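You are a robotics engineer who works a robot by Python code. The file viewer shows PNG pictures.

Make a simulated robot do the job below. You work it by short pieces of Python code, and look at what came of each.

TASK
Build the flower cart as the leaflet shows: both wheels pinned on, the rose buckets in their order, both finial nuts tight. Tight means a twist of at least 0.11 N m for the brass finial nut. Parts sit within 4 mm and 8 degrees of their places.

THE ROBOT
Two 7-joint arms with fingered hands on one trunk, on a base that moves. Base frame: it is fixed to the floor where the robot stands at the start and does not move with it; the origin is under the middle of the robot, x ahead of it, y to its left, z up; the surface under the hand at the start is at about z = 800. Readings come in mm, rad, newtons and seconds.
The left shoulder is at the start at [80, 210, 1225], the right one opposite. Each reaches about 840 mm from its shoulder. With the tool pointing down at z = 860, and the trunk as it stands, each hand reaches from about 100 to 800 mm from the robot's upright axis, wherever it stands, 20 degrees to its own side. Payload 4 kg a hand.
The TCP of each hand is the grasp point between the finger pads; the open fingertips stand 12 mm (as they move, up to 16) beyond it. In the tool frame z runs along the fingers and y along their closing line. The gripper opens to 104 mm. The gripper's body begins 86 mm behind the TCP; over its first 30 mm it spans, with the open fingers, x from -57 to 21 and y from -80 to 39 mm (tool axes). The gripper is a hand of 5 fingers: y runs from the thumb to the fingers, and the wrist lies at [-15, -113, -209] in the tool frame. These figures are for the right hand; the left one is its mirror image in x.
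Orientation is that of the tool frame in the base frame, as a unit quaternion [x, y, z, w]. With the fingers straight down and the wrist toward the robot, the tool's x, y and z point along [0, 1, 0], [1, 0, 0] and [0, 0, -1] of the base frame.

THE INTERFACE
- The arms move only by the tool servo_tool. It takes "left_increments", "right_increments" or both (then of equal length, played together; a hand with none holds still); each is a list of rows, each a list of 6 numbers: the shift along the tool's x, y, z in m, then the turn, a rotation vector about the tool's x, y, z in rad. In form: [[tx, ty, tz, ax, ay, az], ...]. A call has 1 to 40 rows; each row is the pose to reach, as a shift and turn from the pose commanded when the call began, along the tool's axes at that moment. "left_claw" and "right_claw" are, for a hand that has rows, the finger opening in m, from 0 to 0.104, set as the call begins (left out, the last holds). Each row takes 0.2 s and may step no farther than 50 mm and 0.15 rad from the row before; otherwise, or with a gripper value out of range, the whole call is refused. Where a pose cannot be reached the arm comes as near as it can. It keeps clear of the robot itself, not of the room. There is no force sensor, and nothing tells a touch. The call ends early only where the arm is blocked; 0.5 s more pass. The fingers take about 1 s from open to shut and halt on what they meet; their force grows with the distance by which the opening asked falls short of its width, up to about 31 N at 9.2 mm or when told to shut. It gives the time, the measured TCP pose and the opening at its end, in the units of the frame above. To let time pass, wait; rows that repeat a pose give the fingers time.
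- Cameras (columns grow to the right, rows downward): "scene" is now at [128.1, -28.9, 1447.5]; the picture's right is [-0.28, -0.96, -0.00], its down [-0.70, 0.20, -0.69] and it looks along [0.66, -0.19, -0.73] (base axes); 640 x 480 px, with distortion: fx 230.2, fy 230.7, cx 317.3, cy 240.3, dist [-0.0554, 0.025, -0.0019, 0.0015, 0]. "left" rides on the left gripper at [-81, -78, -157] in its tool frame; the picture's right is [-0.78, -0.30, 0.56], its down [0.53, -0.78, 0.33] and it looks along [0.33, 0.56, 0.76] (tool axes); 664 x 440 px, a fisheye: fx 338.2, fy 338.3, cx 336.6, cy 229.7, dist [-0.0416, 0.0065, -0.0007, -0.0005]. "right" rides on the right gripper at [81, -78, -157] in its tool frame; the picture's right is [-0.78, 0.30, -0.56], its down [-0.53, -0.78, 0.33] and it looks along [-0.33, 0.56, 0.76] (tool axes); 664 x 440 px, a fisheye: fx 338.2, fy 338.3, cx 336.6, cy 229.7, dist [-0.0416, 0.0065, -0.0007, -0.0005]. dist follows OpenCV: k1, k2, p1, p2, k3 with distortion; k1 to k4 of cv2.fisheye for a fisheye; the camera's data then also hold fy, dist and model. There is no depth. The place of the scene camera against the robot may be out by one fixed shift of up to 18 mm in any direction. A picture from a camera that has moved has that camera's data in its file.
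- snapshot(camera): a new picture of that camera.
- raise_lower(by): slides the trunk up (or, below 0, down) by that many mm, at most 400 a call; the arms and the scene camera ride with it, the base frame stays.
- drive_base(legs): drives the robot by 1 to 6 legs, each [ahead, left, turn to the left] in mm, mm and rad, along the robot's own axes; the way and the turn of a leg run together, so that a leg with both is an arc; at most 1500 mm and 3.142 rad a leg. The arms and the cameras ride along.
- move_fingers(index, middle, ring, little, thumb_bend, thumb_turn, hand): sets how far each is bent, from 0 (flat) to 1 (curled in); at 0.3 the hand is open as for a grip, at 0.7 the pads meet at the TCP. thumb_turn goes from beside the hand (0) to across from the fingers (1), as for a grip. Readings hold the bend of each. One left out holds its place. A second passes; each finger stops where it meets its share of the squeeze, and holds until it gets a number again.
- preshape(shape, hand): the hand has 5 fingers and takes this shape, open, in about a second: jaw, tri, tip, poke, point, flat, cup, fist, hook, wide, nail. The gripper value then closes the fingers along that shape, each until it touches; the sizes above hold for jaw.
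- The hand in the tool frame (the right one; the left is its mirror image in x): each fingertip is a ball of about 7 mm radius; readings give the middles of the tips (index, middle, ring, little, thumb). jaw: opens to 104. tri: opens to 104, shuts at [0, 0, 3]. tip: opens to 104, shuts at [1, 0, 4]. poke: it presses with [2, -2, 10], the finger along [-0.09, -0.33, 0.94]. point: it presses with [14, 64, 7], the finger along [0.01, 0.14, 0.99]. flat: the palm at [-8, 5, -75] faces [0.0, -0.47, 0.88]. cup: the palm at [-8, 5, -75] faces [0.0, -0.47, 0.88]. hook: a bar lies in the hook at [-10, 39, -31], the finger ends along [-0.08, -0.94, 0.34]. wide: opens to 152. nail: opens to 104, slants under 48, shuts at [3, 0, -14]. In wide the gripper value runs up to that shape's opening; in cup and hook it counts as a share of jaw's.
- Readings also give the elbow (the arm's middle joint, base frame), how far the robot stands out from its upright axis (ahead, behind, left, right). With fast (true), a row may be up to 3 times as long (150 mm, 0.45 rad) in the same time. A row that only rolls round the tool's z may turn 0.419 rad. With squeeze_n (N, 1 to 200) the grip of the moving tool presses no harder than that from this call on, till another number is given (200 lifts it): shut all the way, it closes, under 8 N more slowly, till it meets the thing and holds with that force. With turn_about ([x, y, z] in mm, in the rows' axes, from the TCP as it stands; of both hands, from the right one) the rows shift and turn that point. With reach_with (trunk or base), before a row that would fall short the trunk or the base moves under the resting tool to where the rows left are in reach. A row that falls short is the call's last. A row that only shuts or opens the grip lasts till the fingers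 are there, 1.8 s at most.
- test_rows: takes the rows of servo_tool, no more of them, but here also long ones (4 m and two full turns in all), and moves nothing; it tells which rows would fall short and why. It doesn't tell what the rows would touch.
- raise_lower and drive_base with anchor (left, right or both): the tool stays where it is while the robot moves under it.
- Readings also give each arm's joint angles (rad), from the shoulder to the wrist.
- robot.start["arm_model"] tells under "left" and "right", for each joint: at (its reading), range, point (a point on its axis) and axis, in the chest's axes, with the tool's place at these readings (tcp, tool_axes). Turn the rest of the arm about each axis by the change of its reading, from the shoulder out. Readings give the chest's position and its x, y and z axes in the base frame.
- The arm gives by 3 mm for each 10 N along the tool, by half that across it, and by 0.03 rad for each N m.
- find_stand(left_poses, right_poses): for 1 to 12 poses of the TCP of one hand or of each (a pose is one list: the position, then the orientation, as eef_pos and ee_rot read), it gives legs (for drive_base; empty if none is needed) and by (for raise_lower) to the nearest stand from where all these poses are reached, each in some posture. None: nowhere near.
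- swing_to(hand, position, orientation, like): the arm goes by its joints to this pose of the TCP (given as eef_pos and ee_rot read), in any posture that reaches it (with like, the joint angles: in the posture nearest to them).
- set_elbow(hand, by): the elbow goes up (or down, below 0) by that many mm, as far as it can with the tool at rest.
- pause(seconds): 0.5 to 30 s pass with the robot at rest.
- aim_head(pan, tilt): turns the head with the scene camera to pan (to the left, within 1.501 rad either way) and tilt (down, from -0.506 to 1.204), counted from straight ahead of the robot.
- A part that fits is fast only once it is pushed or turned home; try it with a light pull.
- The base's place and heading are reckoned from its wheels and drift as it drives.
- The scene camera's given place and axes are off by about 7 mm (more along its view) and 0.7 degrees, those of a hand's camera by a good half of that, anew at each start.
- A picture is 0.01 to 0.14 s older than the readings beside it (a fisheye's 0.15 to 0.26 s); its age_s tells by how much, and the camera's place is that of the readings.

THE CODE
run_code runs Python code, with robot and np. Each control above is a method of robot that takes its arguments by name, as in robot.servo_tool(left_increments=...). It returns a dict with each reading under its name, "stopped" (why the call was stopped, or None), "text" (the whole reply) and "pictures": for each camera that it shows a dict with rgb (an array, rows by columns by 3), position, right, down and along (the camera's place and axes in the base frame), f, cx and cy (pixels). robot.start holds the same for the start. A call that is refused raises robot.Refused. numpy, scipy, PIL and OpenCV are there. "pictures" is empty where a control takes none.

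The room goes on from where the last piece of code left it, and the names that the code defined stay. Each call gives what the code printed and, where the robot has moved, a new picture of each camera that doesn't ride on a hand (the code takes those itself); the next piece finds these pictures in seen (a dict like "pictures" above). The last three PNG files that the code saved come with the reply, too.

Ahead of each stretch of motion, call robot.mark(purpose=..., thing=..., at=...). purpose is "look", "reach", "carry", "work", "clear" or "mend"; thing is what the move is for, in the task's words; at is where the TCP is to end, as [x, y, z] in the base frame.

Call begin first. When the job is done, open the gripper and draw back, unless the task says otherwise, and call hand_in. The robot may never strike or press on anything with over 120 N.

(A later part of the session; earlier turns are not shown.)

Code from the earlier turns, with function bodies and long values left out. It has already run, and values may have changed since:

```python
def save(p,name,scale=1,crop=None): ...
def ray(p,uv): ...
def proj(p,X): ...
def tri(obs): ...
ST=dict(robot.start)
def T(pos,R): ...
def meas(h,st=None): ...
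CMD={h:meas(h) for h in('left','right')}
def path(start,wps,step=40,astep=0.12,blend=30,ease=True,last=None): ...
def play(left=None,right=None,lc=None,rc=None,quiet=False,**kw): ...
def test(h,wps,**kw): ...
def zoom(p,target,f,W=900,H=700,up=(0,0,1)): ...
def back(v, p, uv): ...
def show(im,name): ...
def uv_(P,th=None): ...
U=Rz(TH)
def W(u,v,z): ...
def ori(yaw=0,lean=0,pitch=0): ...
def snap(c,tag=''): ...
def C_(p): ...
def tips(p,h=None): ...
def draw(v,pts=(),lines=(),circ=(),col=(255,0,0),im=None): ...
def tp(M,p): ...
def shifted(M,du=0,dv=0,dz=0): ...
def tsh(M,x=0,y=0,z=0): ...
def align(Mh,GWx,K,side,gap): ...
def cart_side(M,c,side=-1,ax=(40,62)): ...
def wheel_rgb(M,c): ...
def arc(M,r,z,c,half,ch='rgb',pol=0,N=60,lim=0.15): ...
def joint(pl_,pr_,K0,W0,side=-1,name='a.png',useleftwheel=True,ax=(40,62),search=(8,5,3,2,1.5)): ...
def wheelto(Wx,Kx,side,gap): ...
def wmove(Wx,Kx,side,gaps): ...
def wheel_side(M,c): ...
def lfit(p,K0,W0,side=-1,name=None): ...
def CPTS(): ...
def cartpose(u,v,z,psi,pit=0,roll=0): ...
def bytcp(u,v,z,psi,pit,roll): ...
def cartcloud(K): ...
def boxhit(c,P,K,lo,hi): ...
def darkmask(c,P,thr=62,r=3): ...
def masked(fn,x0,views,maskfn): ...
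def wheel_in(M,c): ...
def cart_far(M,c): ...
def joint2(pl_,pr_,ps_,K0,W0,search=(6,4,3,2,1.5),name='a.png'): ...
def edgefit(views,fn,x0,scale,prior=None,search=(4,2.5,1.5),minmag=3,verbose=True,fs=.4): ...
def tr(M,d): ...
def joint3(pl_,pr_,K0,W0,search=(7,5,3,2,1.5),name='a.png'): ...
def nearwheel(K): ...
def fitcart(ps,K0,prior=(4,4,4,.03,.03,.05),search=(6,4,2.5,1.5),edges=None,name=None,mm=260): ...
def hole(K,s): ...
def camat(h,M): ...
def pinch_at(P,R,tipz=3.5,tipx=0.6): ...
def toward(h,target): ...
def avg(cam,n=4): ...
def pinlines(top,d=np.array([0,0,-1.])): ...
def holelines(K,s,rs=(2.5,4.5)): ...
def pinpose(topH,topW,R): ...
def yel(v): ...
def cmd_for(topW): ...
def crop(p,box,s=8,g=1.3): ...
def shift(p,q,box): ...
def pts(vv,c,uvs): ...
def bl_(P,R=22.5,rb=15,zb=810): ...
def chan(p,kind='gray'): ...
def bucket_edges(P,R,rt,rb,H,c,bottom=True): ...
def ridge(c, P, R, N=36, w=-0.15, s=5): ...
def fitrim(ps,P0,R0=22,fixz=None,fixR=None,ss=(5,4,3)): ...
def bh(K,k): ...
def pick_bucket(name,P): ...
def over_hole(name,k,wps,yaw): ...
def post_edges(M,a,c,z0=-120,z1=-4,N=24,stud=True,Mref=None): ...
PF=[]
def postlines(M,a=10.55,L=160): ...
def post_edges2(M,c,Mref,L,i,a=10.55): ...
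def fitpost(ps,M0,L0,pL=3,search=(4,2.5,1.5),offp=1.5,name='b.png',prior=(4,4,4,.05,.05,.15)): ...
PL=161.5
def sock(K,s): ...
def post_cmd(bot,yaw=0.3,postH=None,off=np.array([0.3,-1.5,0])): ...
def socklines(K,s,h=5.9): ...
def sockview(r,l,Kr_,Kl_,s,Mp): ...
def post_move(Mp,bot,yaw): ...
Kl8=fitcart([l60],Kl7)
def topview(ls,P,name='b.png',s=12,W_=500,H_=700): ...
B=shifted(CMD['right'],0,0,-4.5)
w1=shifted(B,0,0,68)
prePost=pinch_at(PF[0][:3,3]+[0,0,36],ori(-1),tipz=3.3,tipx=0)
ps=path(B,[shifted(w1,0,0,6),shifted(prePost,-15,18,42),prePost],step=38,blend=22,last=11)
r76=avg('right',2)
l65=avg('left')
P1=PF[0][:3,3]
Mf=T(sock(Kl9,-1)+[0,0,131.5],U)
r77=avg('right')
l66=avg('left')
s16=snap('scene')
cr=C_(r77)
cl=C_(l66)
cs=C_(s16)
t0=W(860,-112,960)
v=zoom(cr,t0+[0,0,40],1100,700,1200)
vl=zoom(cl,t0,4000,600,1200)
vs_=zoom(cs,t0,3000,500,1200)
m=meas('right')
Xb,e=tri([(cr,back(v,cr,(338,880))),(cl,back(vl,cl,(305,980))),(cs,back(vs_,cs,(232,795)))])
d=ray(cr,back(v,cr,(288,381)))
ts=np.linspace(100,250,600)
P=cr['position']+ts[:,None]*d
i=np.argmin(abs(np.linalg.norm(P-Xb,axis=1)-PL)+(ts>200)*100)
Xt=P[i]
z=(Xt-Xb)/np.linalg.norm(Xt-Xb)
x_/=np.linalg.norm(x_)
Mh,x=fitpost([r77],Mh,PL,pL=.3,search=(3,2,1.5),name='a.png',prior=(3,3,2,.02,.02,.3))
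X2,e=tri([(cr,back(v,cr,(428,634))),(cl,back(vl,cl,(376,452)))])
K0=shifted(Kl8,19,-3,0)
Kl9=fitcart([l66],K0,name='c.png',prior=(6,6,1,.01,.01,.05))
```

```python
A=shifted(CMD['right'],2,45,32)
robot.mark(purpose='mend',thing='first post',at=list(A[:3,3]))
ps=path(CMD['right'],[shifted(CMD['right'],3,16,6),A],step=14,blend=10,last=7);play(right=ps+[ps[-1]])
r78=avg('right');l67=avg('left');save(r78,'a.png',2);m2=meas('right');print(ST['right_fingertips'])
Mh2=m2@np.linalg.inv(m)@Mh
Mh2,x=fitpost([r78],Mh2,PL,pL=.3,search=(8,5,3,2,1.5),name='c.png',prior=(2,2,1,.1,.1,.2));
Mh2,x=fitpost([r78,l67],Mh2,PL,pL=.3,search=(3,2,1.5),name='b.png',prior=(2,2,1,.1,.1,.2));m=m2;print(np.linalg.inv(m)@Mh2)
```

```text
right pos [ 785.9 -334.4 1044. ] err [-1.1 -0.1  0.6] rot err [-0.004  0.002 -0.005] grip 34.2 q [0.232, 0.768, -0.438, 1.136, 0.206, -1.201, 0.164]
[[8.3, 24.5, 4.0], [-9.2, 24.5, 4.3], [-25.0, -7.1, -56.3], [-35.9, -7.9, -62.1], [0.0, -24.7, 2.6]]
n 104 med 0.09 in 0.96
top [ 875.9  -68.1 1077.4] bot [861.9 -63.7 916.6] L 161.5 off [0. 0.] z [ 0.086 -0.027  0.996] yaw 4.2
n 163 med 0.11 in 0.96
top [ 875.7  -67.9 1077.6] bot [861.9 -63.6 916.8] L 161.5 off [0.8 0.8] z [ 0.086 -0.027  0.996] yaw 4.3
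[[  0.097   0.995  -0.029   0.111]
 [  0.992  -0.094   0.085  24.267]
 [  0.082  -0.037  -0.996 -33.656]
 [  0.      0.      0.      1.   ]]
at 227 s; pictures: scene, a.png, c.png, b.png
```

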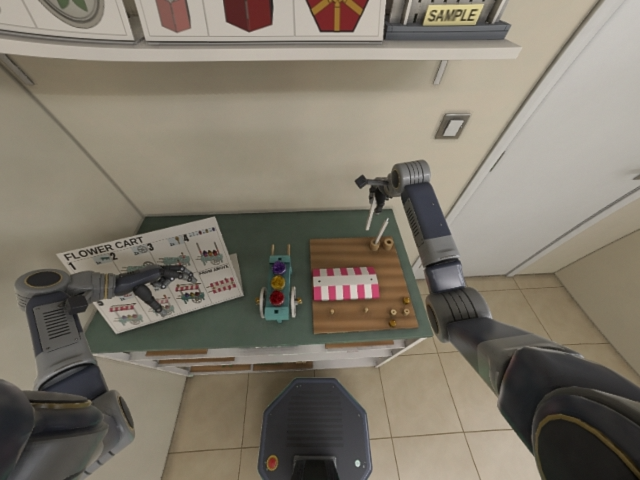

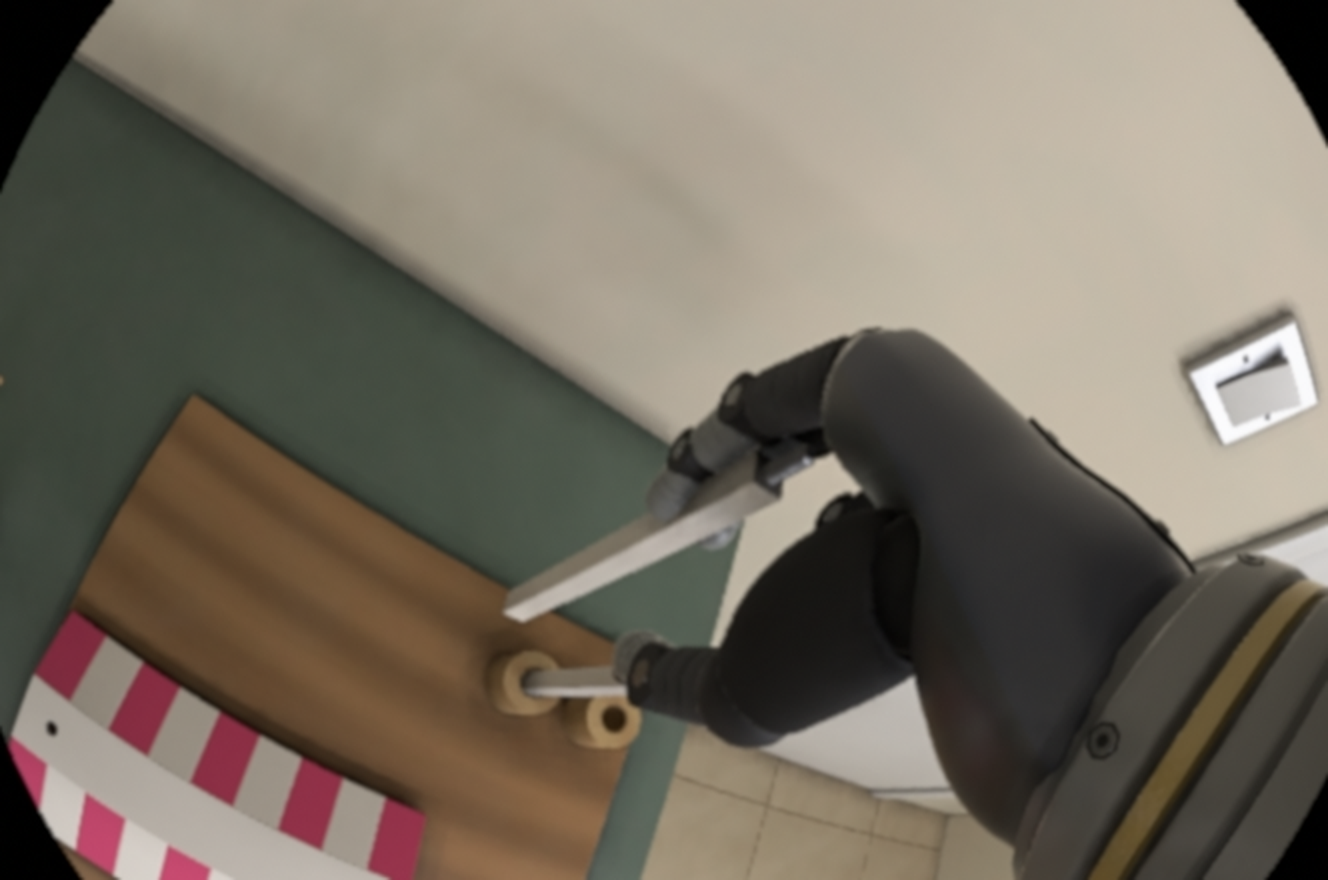

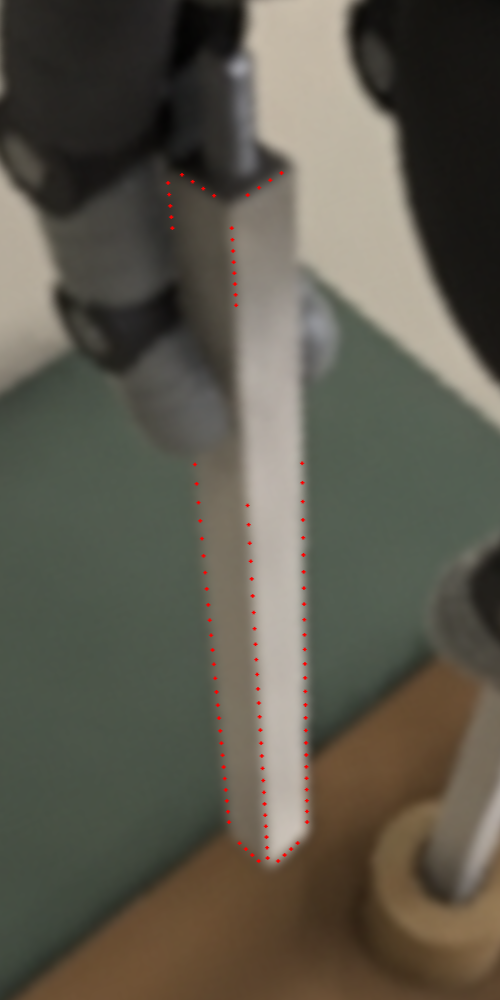

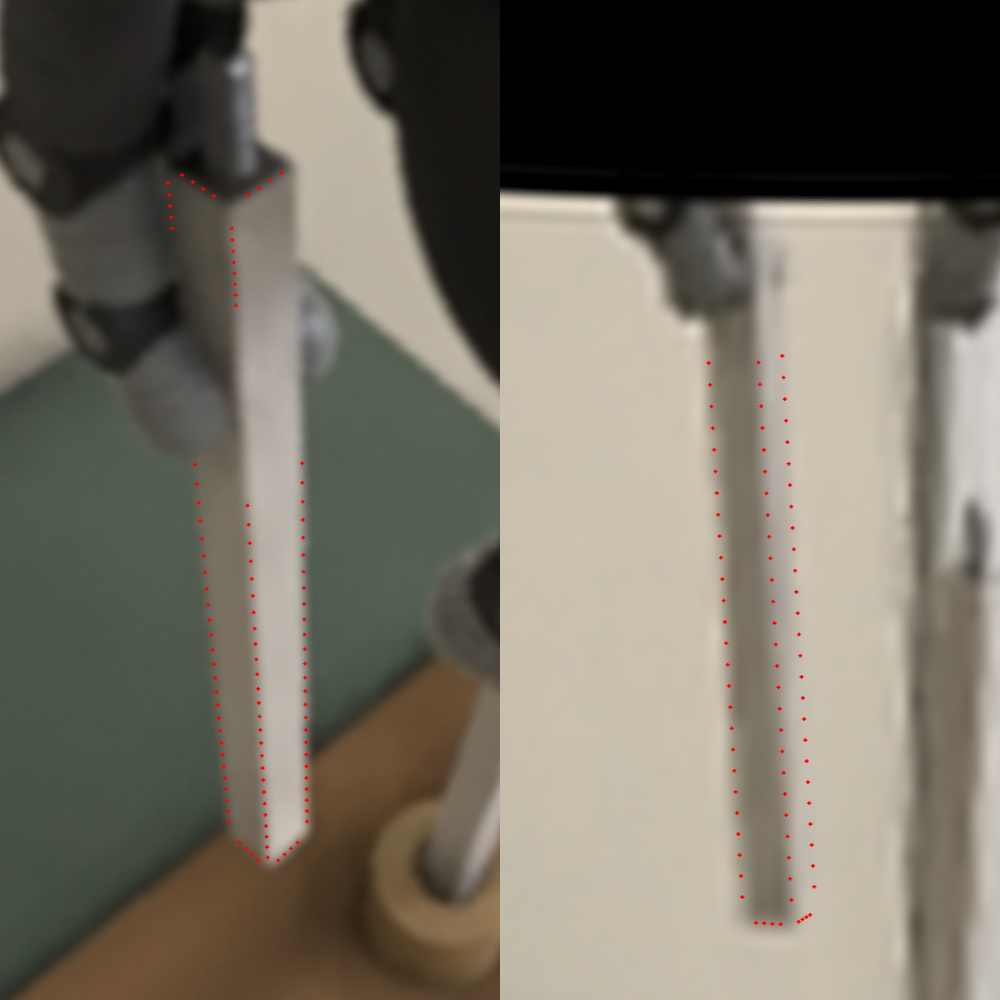

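```python
postH=np.linalg.inv(m)@Mh2
SR=sock(Kl9,1)+W(0,0.3,0.8);print(uv_(SR))
Tg=post_cmd(SR+[0,0,10],yaw=-0.2,off=np.array([0.5,-1,0]))
wp=[post_cmd(SR+W(18,-60,26)),Tg]
ps=path(CMD['right'],wp,step=26,blend=35,last=6)
print([uv_(tp(p@postH,[0,0,-PL])).round(0) for p in ps])
t=test('right',ps+[shifted(Tg,0,0,-45)]);assert t.startswith('every row'),t
robot.mark(purpose='mend',thing='first post',at=list(Tg[:3,3]))
play(right=ps+[ps[-1]]);m=meas('right');print(ST['right_fingertips'])
r79=avg('right');l68=avg('left');save(r79,'a.png',2)
Mp,x=fitpost([r79],m@postH,PL,pL=.3,search=(8,5,3,2,1.5),prior=(2,2,1,.1,.1,.2))
Mp,x=fitpost([r79,l68],Mp,PL,pL=.3,offp=.8,search=(2.5,1.5))
Kr12=fitcart([r79],Kl9,prior=(4,4,1,.01,.01,.03));Kl10=fitcart([l68],Kl9,prior=(3,3,1,.01,.01,.03));print(uv_(sock(Kr12,1)),uv_(sock(Kl10,1)))
sockview(r79,l68,Kr12,Kl10,1,Mp)
```

```text
[751.571 255.642 897.488]
[array([858., -48., 917.]), array([849., -25., 917.]), array([841.,  -2., 918.]), array([833.,  22., 918.]), array([824.,  45., 919.]), array([816.,  68., 920.]), array([807.,  92., 920.]), array([799., 115., 921.]), array([791., 138., 922.]), array([782., 161., 922.]), array([774., 185., 922.]), array([767., 207., 919.]), array([761., 225., 915.]), array([757., 240., 912.]), array([754., 249., 909.]), array([752., 255., 907.])]
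right pos [ 774.1   12.8 1034. ] err [-0.4  2.2  0.6] rot err [0.    0.003 0.   ] grip 34.9 q [-0.487, 0.763, -0.621, 1.129, -0.237, -1.449, 1.075]
[[8.2, 23.6, 2.3], [-9.2, 24.5, 4.3], [-25.0, -7.1, -56.3], [-35.9, -7.9, -62.1], [0.0, -24.7, 2.6]]
n 100 med 0.13 in 0.97
top [ 751.6  256.2 1070.1] bot [750.1 255.2 908.6] L 161.5 off [0. 0.] z [0.009 0.006 1.   ] yaw 0.3
n 182 med 0.16 in 0.97
top [ 753.2  254.8 1068.3] bot [750.6 254.7 906.7] L 161.6 off [0.3 1.3] z [0.016 0.001 1.   ] yaw 0.4
n 63 med 0.36 in 0.68
cart axle [615.1 250.7 849.2] x [ 0.023 -1.     0.01 ] y [ 1.     0.023 -0.007]
n 201 med 0.2 in 0.82
cart axle [614.1 255.5 848.6] x [-0.007 -1.     0.011] y [ 1.    -0.007 -0.   ]
[752.874 254.339 896.198] [751.594 255.141 896.566]
at 231 s; pictures: scene, a.png, b.png, c.png
```

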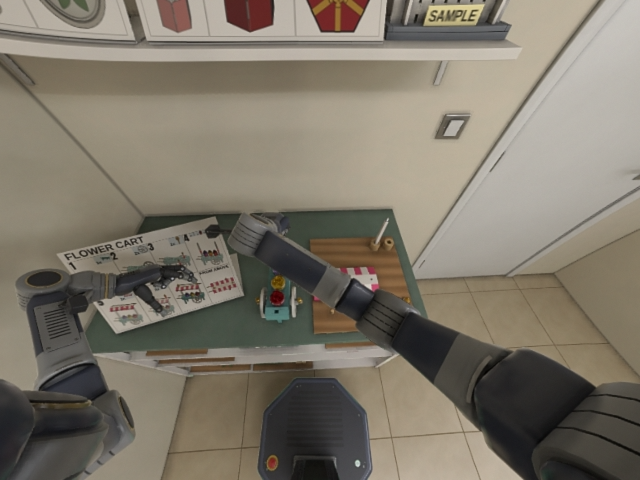

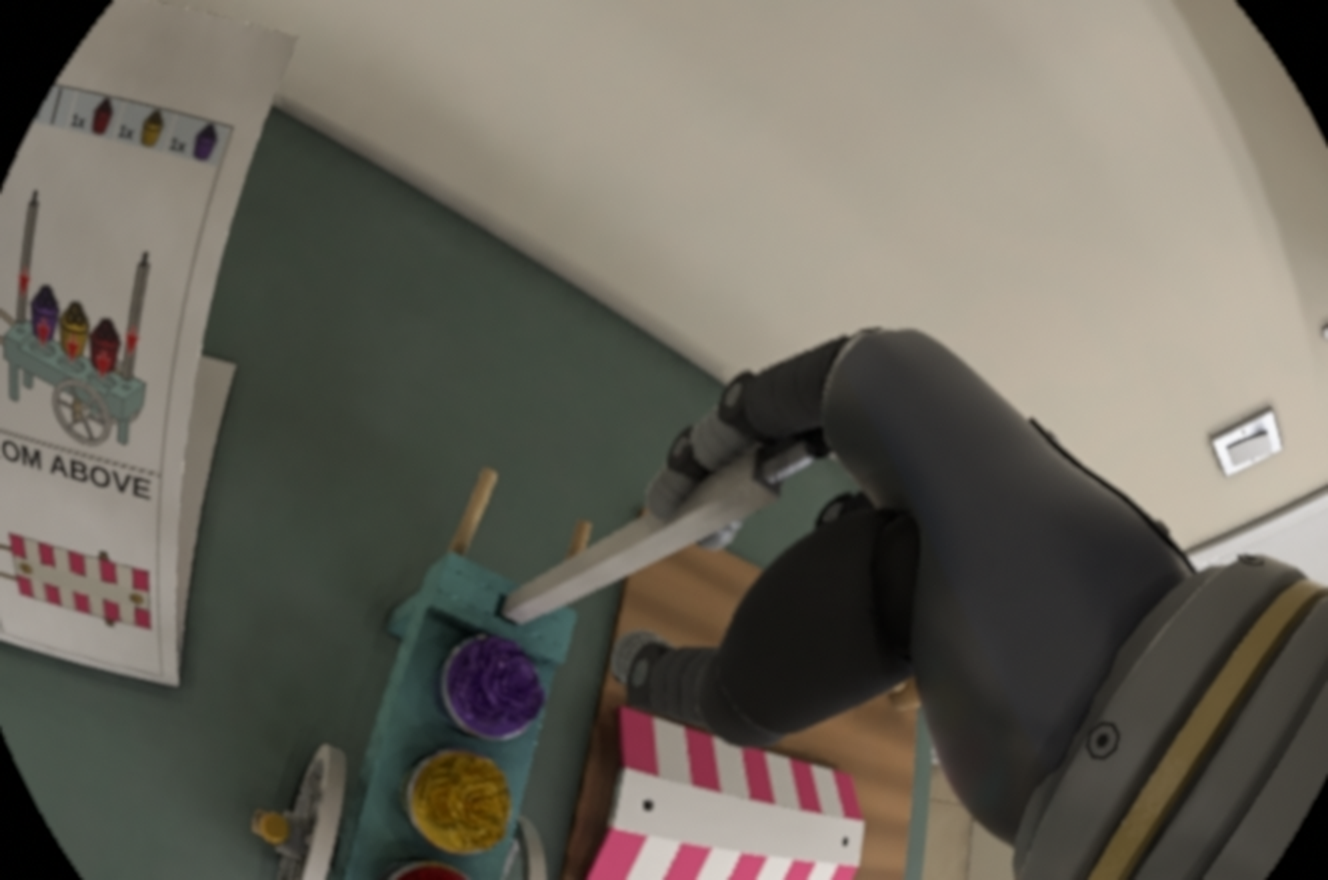

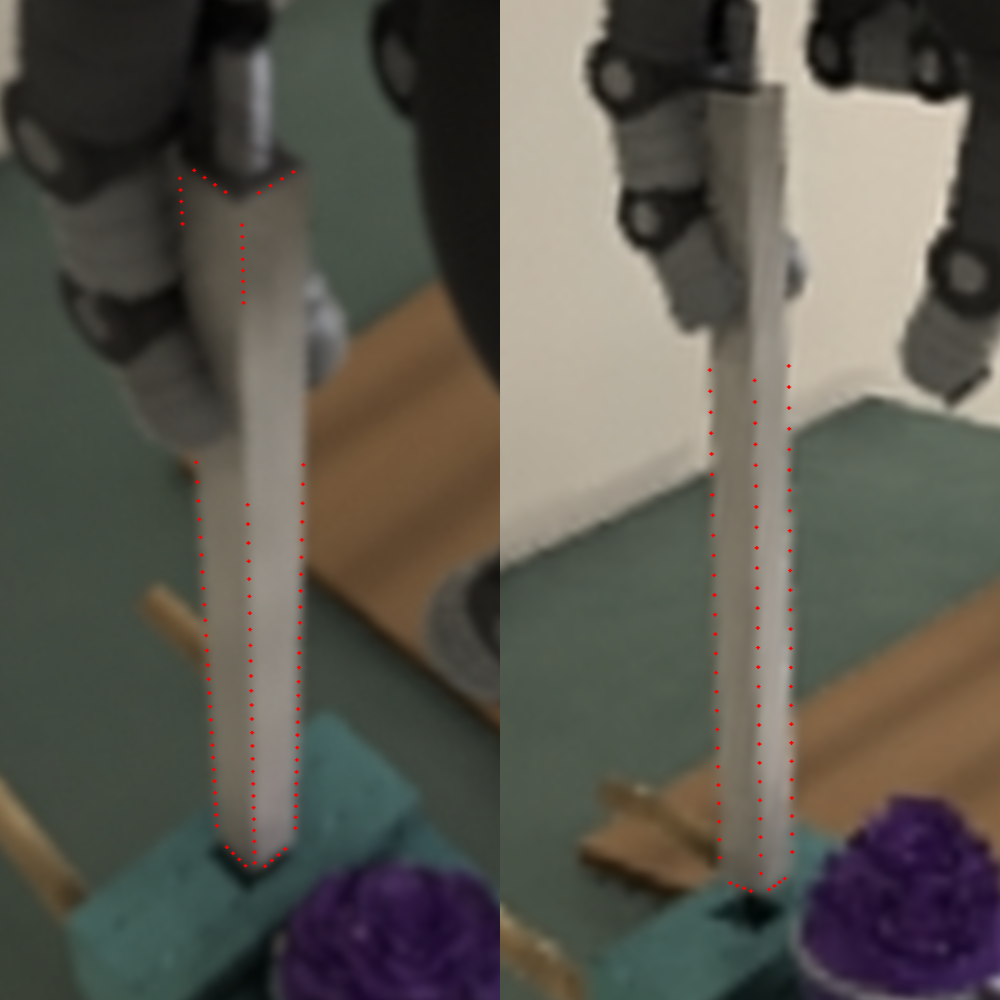

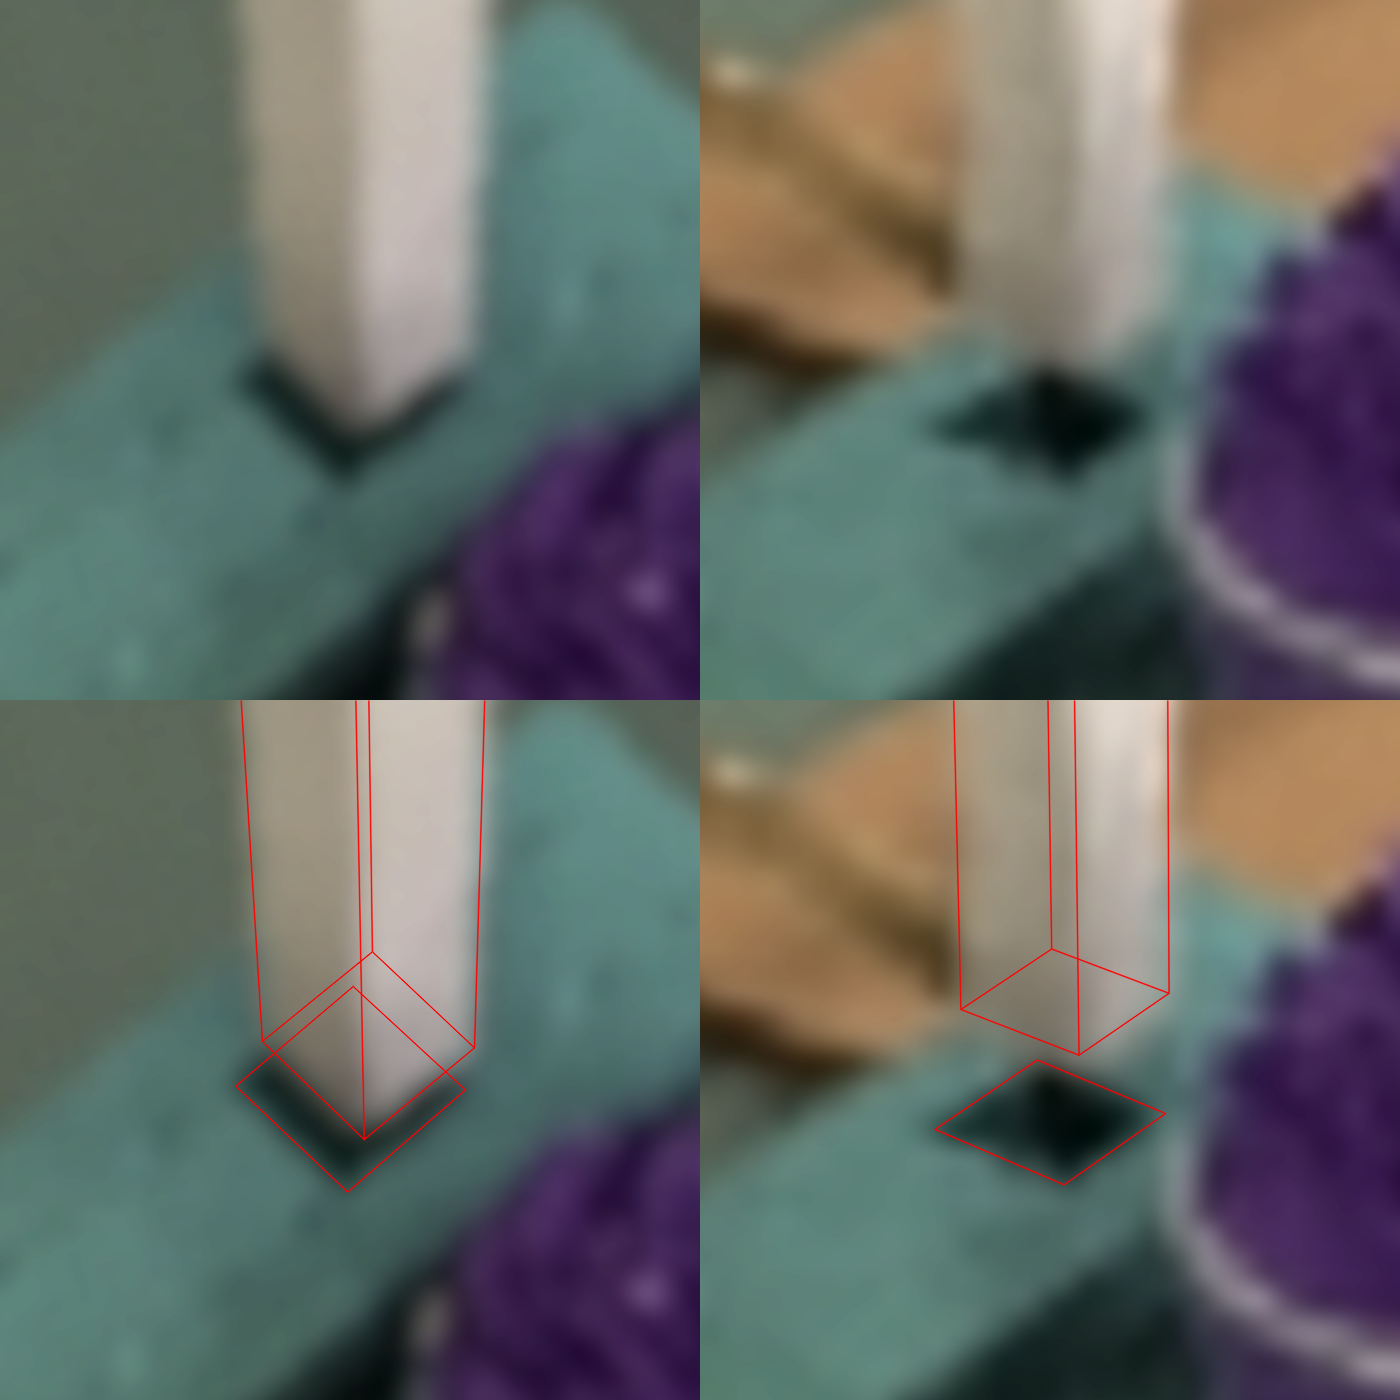

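```python
def reloff(items,P0):
    # items: (camera, virtual view, pixel of the moving point, pixel of the target)
    A=[];b=[]
    for v,pa,pb in items:
        J=np.array([(proj(v,P0+W(*e))-proj(v,P0)) for e in np.eye(3)]).T;A.append(J);b.append(np.array(pa,float)-np.array(pb))
    A=np.vstack(A);b=np.concatenate(b);d=np.linalg.lstsq(A,b,rcond=None)[0];print('offset',d.round(2),'res',(A@d-b).round(1));return d
def sviews(r,l,Kr_,Kl_,s):
    out=[]
    for p,K in((r,Kr_),(l,Kl_)):
        c=C_(p);t=sock(K,s)+[0,0,6];d=np.linalg.norm(t-c['position']);out.append(zoom(c,t,d*14,700,700))
    return out
v1,v2=sviews(r79,l68,Kr12,Kl10,1)
d=reloff([(v1,(368,342),(351,386)),(v2,(365,308),(349,421))],sock(Kl10,1))
bot=tp(Mp,[0,0,-PL])
A=post_move(Mp,bot-W(*d)+[0,0,2.5],0.1)
robot.mark(purpose='mend',thing='first post',at=list(A[:3,3]))
Mexp=A@np.linalg.inv(CMD['right'])@Mp
ps=path(CMD['right'],[A],step=3.2,ease=False);play(right=ps+[ps[-1]]);m=meas('right')
r80=avg('right');l69=avg('left')
Mp,x=fitpost([r80,l69],Mexp,PL,pL=.3,offp=.8,search=(2.5,1.5))
Kr13=fitcart([r80],Kr12,prior=(3,3,1,.01,.01,.02))
sockview(r80,l69,Kr13,Kl10,1,Mp)
```

```text
offset [-1.89  0.28 10.45] res [-2.2 -0.6  2.3  0.3]
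right pos [ 774.2   10.6 1025.9] err [-0.1  0.3  0.8] rot err [-0.003  0.004  0.005] grip 34.9 q [-0.485, 0.745, -0.63, 1.119, -0.26, -1.422, 1.094]
n 181 med 0.14 in 0.96
top [ 752.6  254.7 1060.4] bot [750.1 254.5 898.9] L 161.5 off [0.1 0.4] z [0.015 0.001 1.   ] yaw 0.7
n 65 med 0.41 in 0.62
cart axle [617.8 248.8 848.6] x [ 0.025 -1.     0.011] y [ 1.     0.025 -0.005]
at 232 s; pictures: scene, b.png, c.png
```

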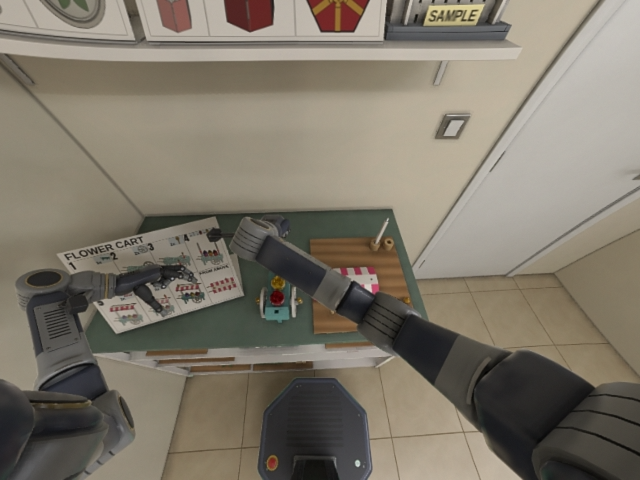

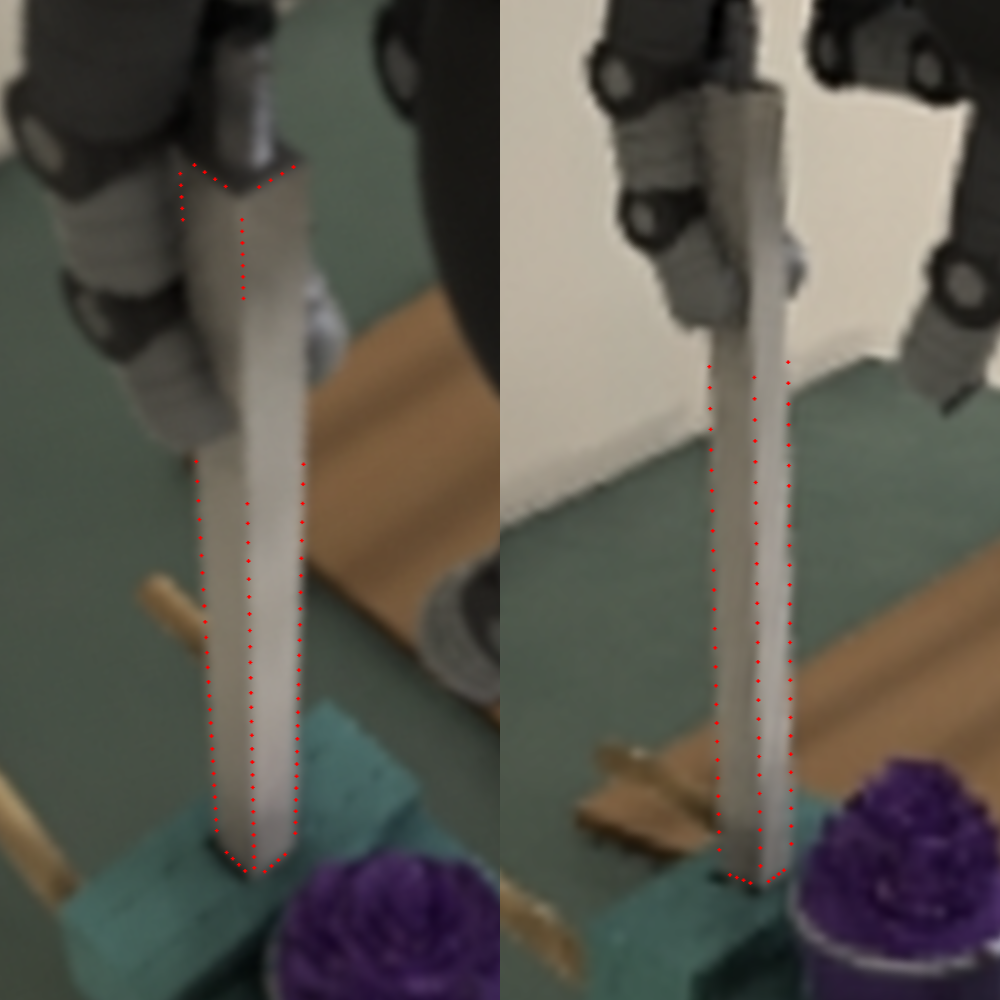

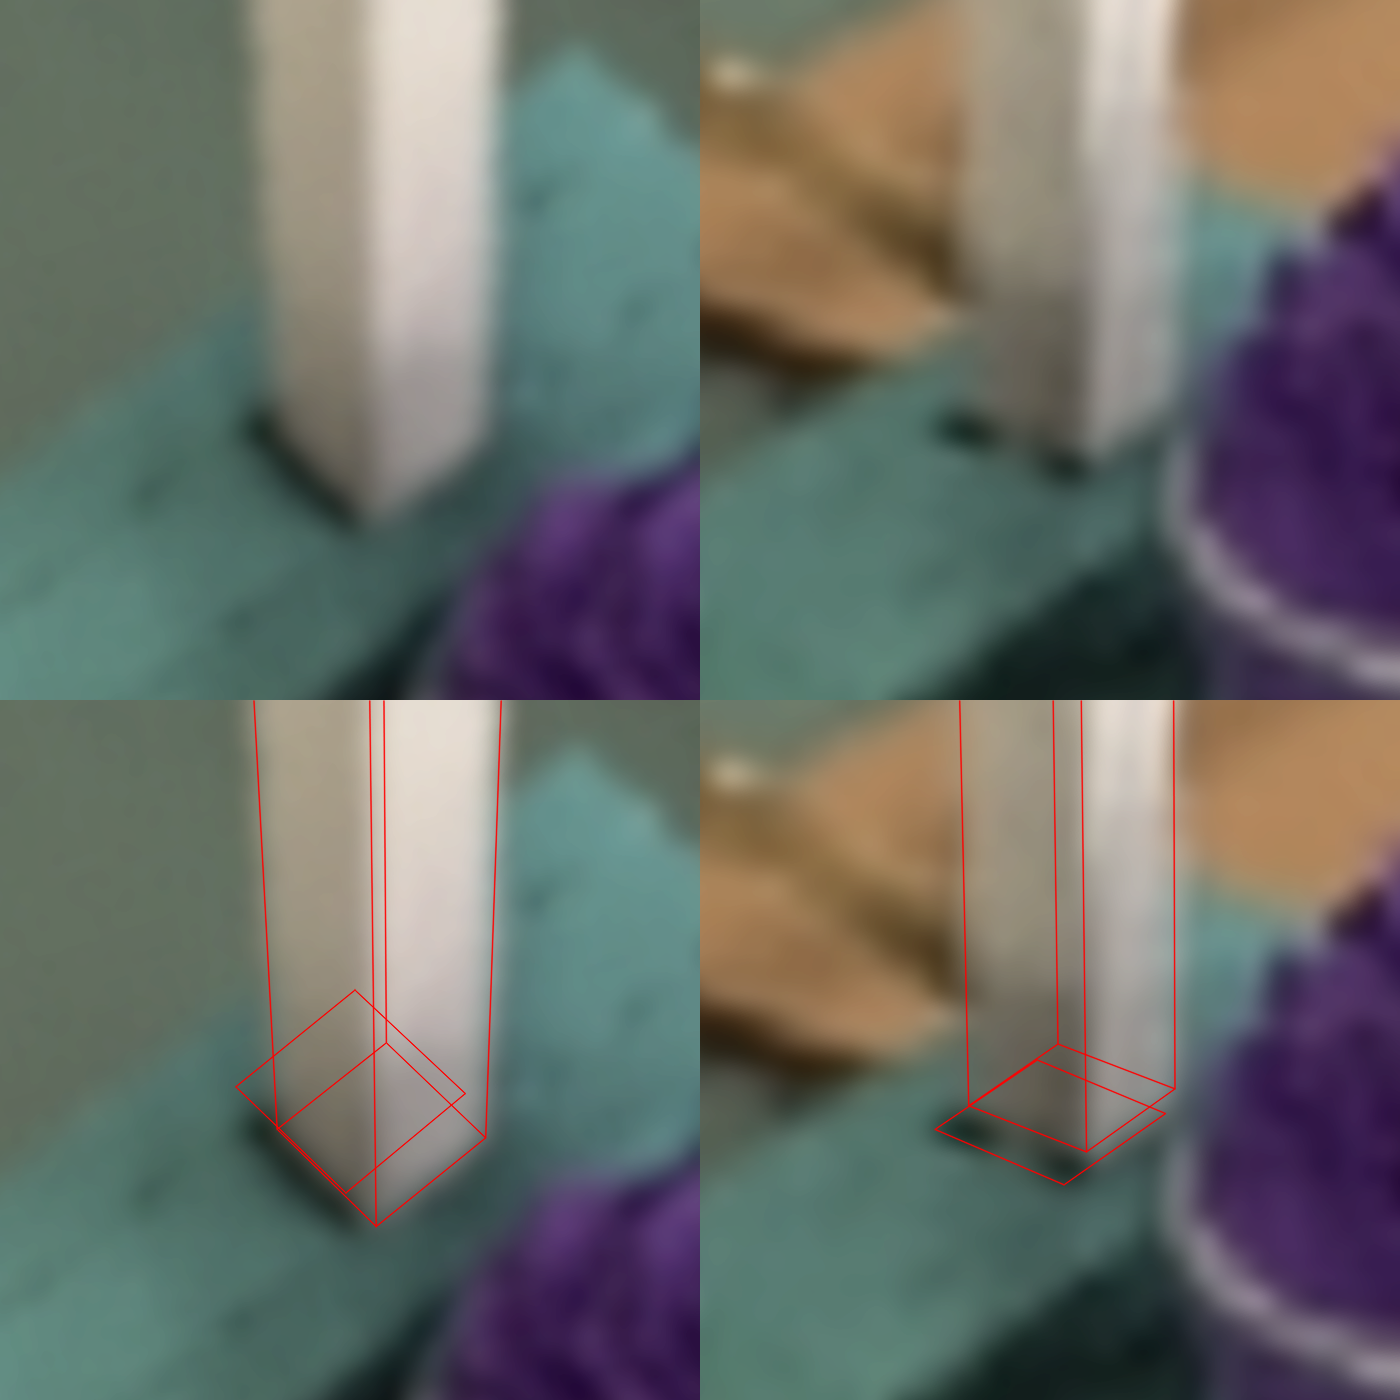

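```python
v1,v2=sviews(r80,l69,Kr13,Kl10,1)
d=reloff([(v1,(382,433),(353,430)),(v2,(372,400),(349,421))],sock(Kl10,1))
A=shifted(CMD['right'],-d[0],-d[1],0)
robot.mark(purpose='mend',thing='first post',at=list(A[:3,3]))
Mexp=A@np.linalg.inv(CMD['right'])@Mp
play(right=[A,A]);m=meas('right')
r81=avg('right');l70=avg('left')
Mp,x=fitpost([r81,l70],Mexp,PL,pL=.3,offp=.8,search=(2.5,1.5))
sockview(r81,l70,Kr12,Kl10,1,Mp)
```

```text
offset [-2.19 -0.42  2.36] res [-4.4 -1.4  4.6  0.8]
right pos [ 777.5   10.1 1025.1] err [ 1.   0.1 -0. ] rot err [-0.003  0.004  0.005] grip 34.4 q [-0.487, 0.75, -0.628, 1.11, -0.258, -1.417, 1.093]
n 182 med 0.13 in 0.97
top [ 755.7  254.9 1060.4] bot [754.  253.7 898.8] L 161.6 off [1.7 1.1] z [0.01  0.007 1.   ] yaw 0.5
at 232 s; pictures: scene, b.png, c.png
```

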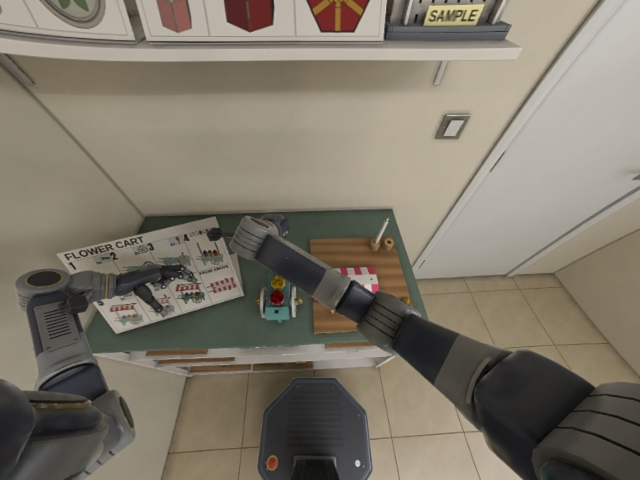

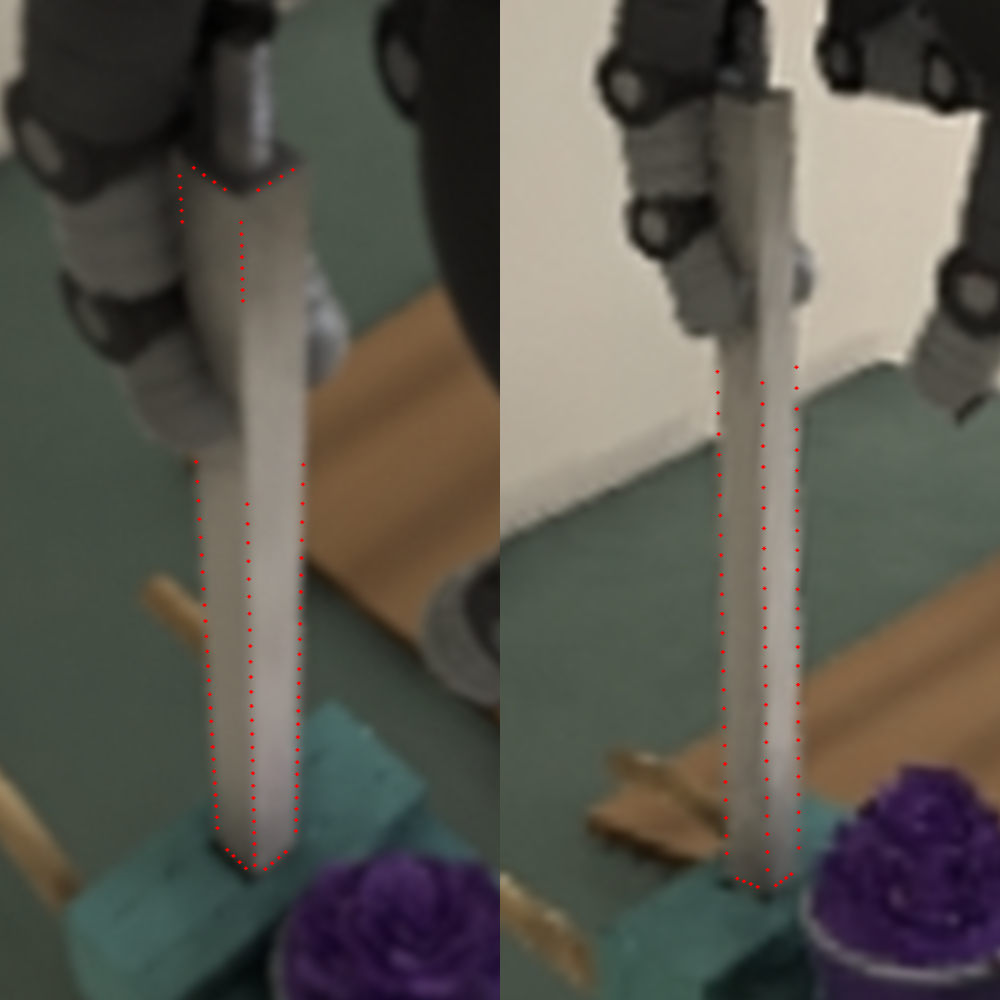

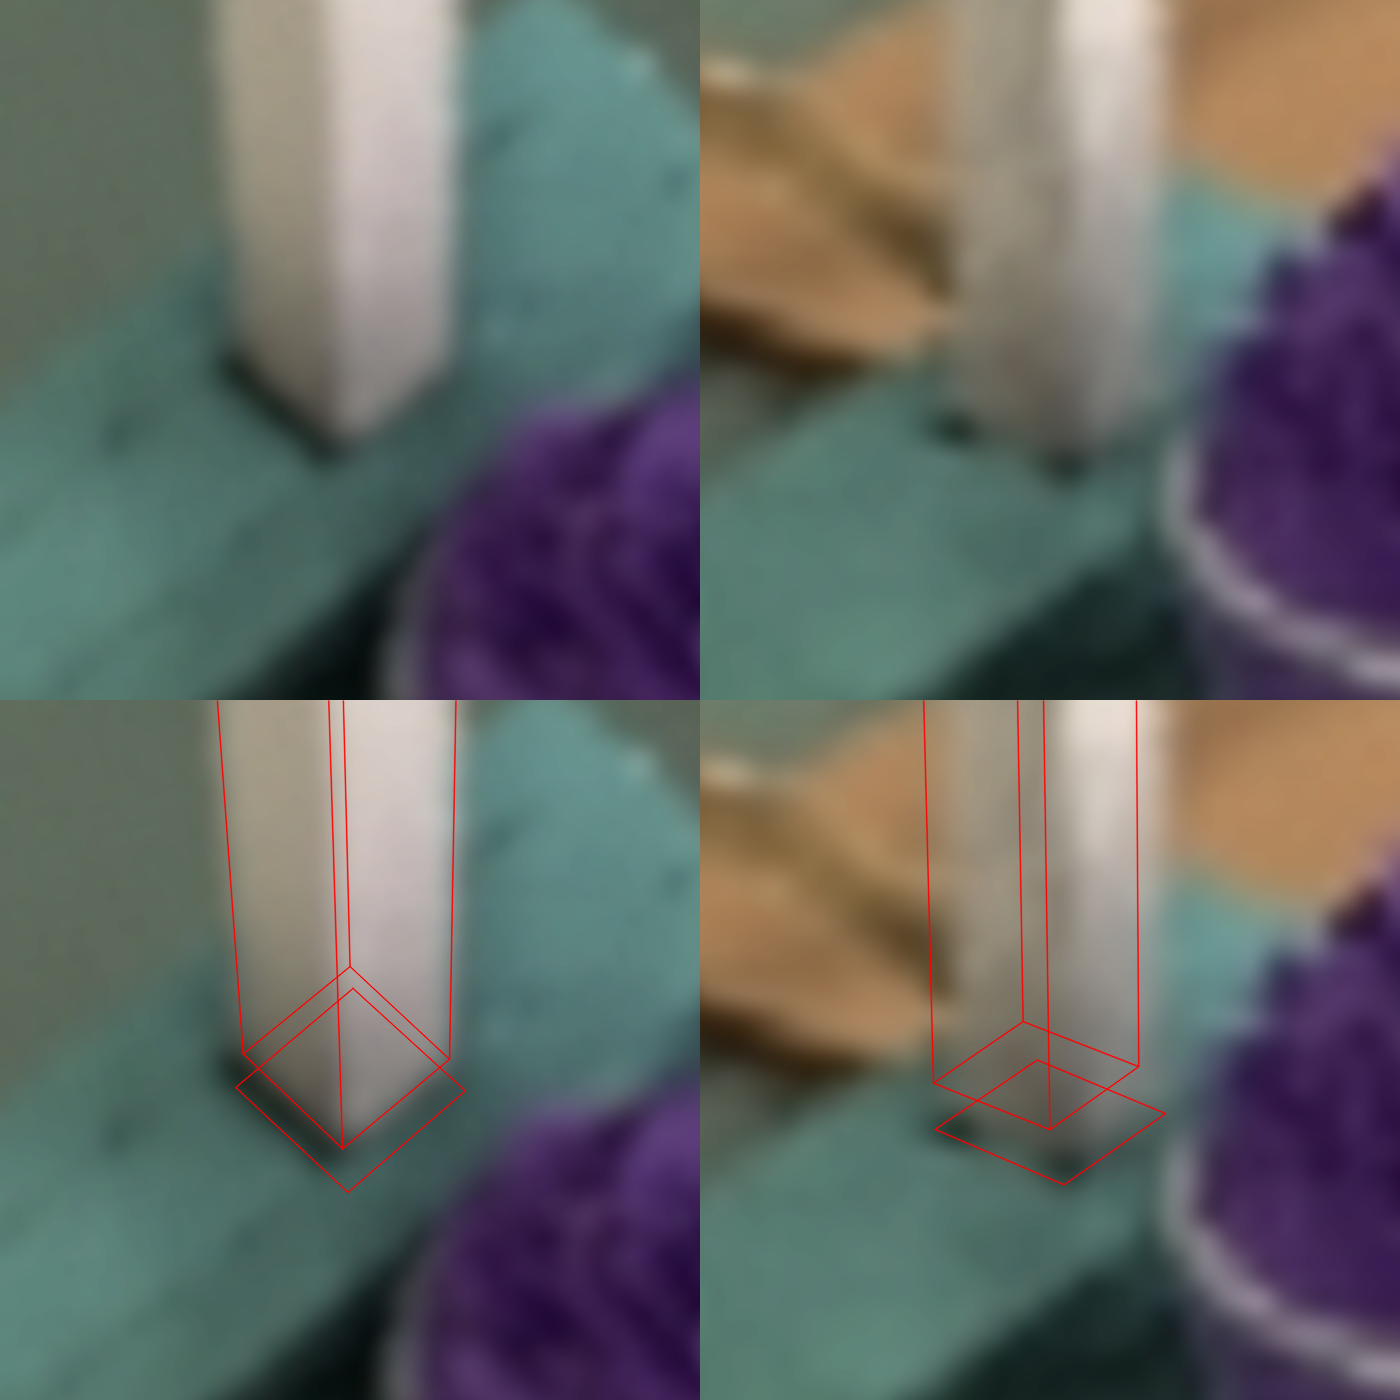

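```python
v1,v2=sviews(r81,l70,Kr12,Kl10,1)
d=reloff([(v1,(346,357),(329,369)),(v2,(357,401),(349,421))],sock(Kl10,1))
A=shifted(CMD['right'],-d[0],-d[1],-0.5);B=shifted(A,0,0,-6.5)
robot.mark(purpose='mend',thing='first post',at=list(B[:3,3]))
Mexp=B@np.linalg.inv(CMD['right'])@Mp
ps=[A]+path(A,[B],step=1.7,ease=False);play(right=ps+[ps[-1]]);m=meas('right')
r82=avg('right');l71=avg('left')
sockview(r82,l71,Kr12,Kl10,1,Mexp)
box5=(300,200,430,300);show(np.hstack([crop(p,box5,6) for p in(r81,r82)]),'b.png')
topview([l70,l71],Mp[:3,3]+[0,0,-5],name='a.png')
```

```text
offset [-0.34 -0.96  1.3 ] res [-4.  -1.1  4.   0.6]
right pos [ 776.8   12.3 1020. ] err [-0.3  1.5  1.9] rot err [-0.003  0.004  0.005] grip 34.1 q [-0.492, 0.747, -0.63, 1.091, -0.262, -1.4, 1.105]
at 234 s; pictures: scene, c.png, b.png, a.png
```

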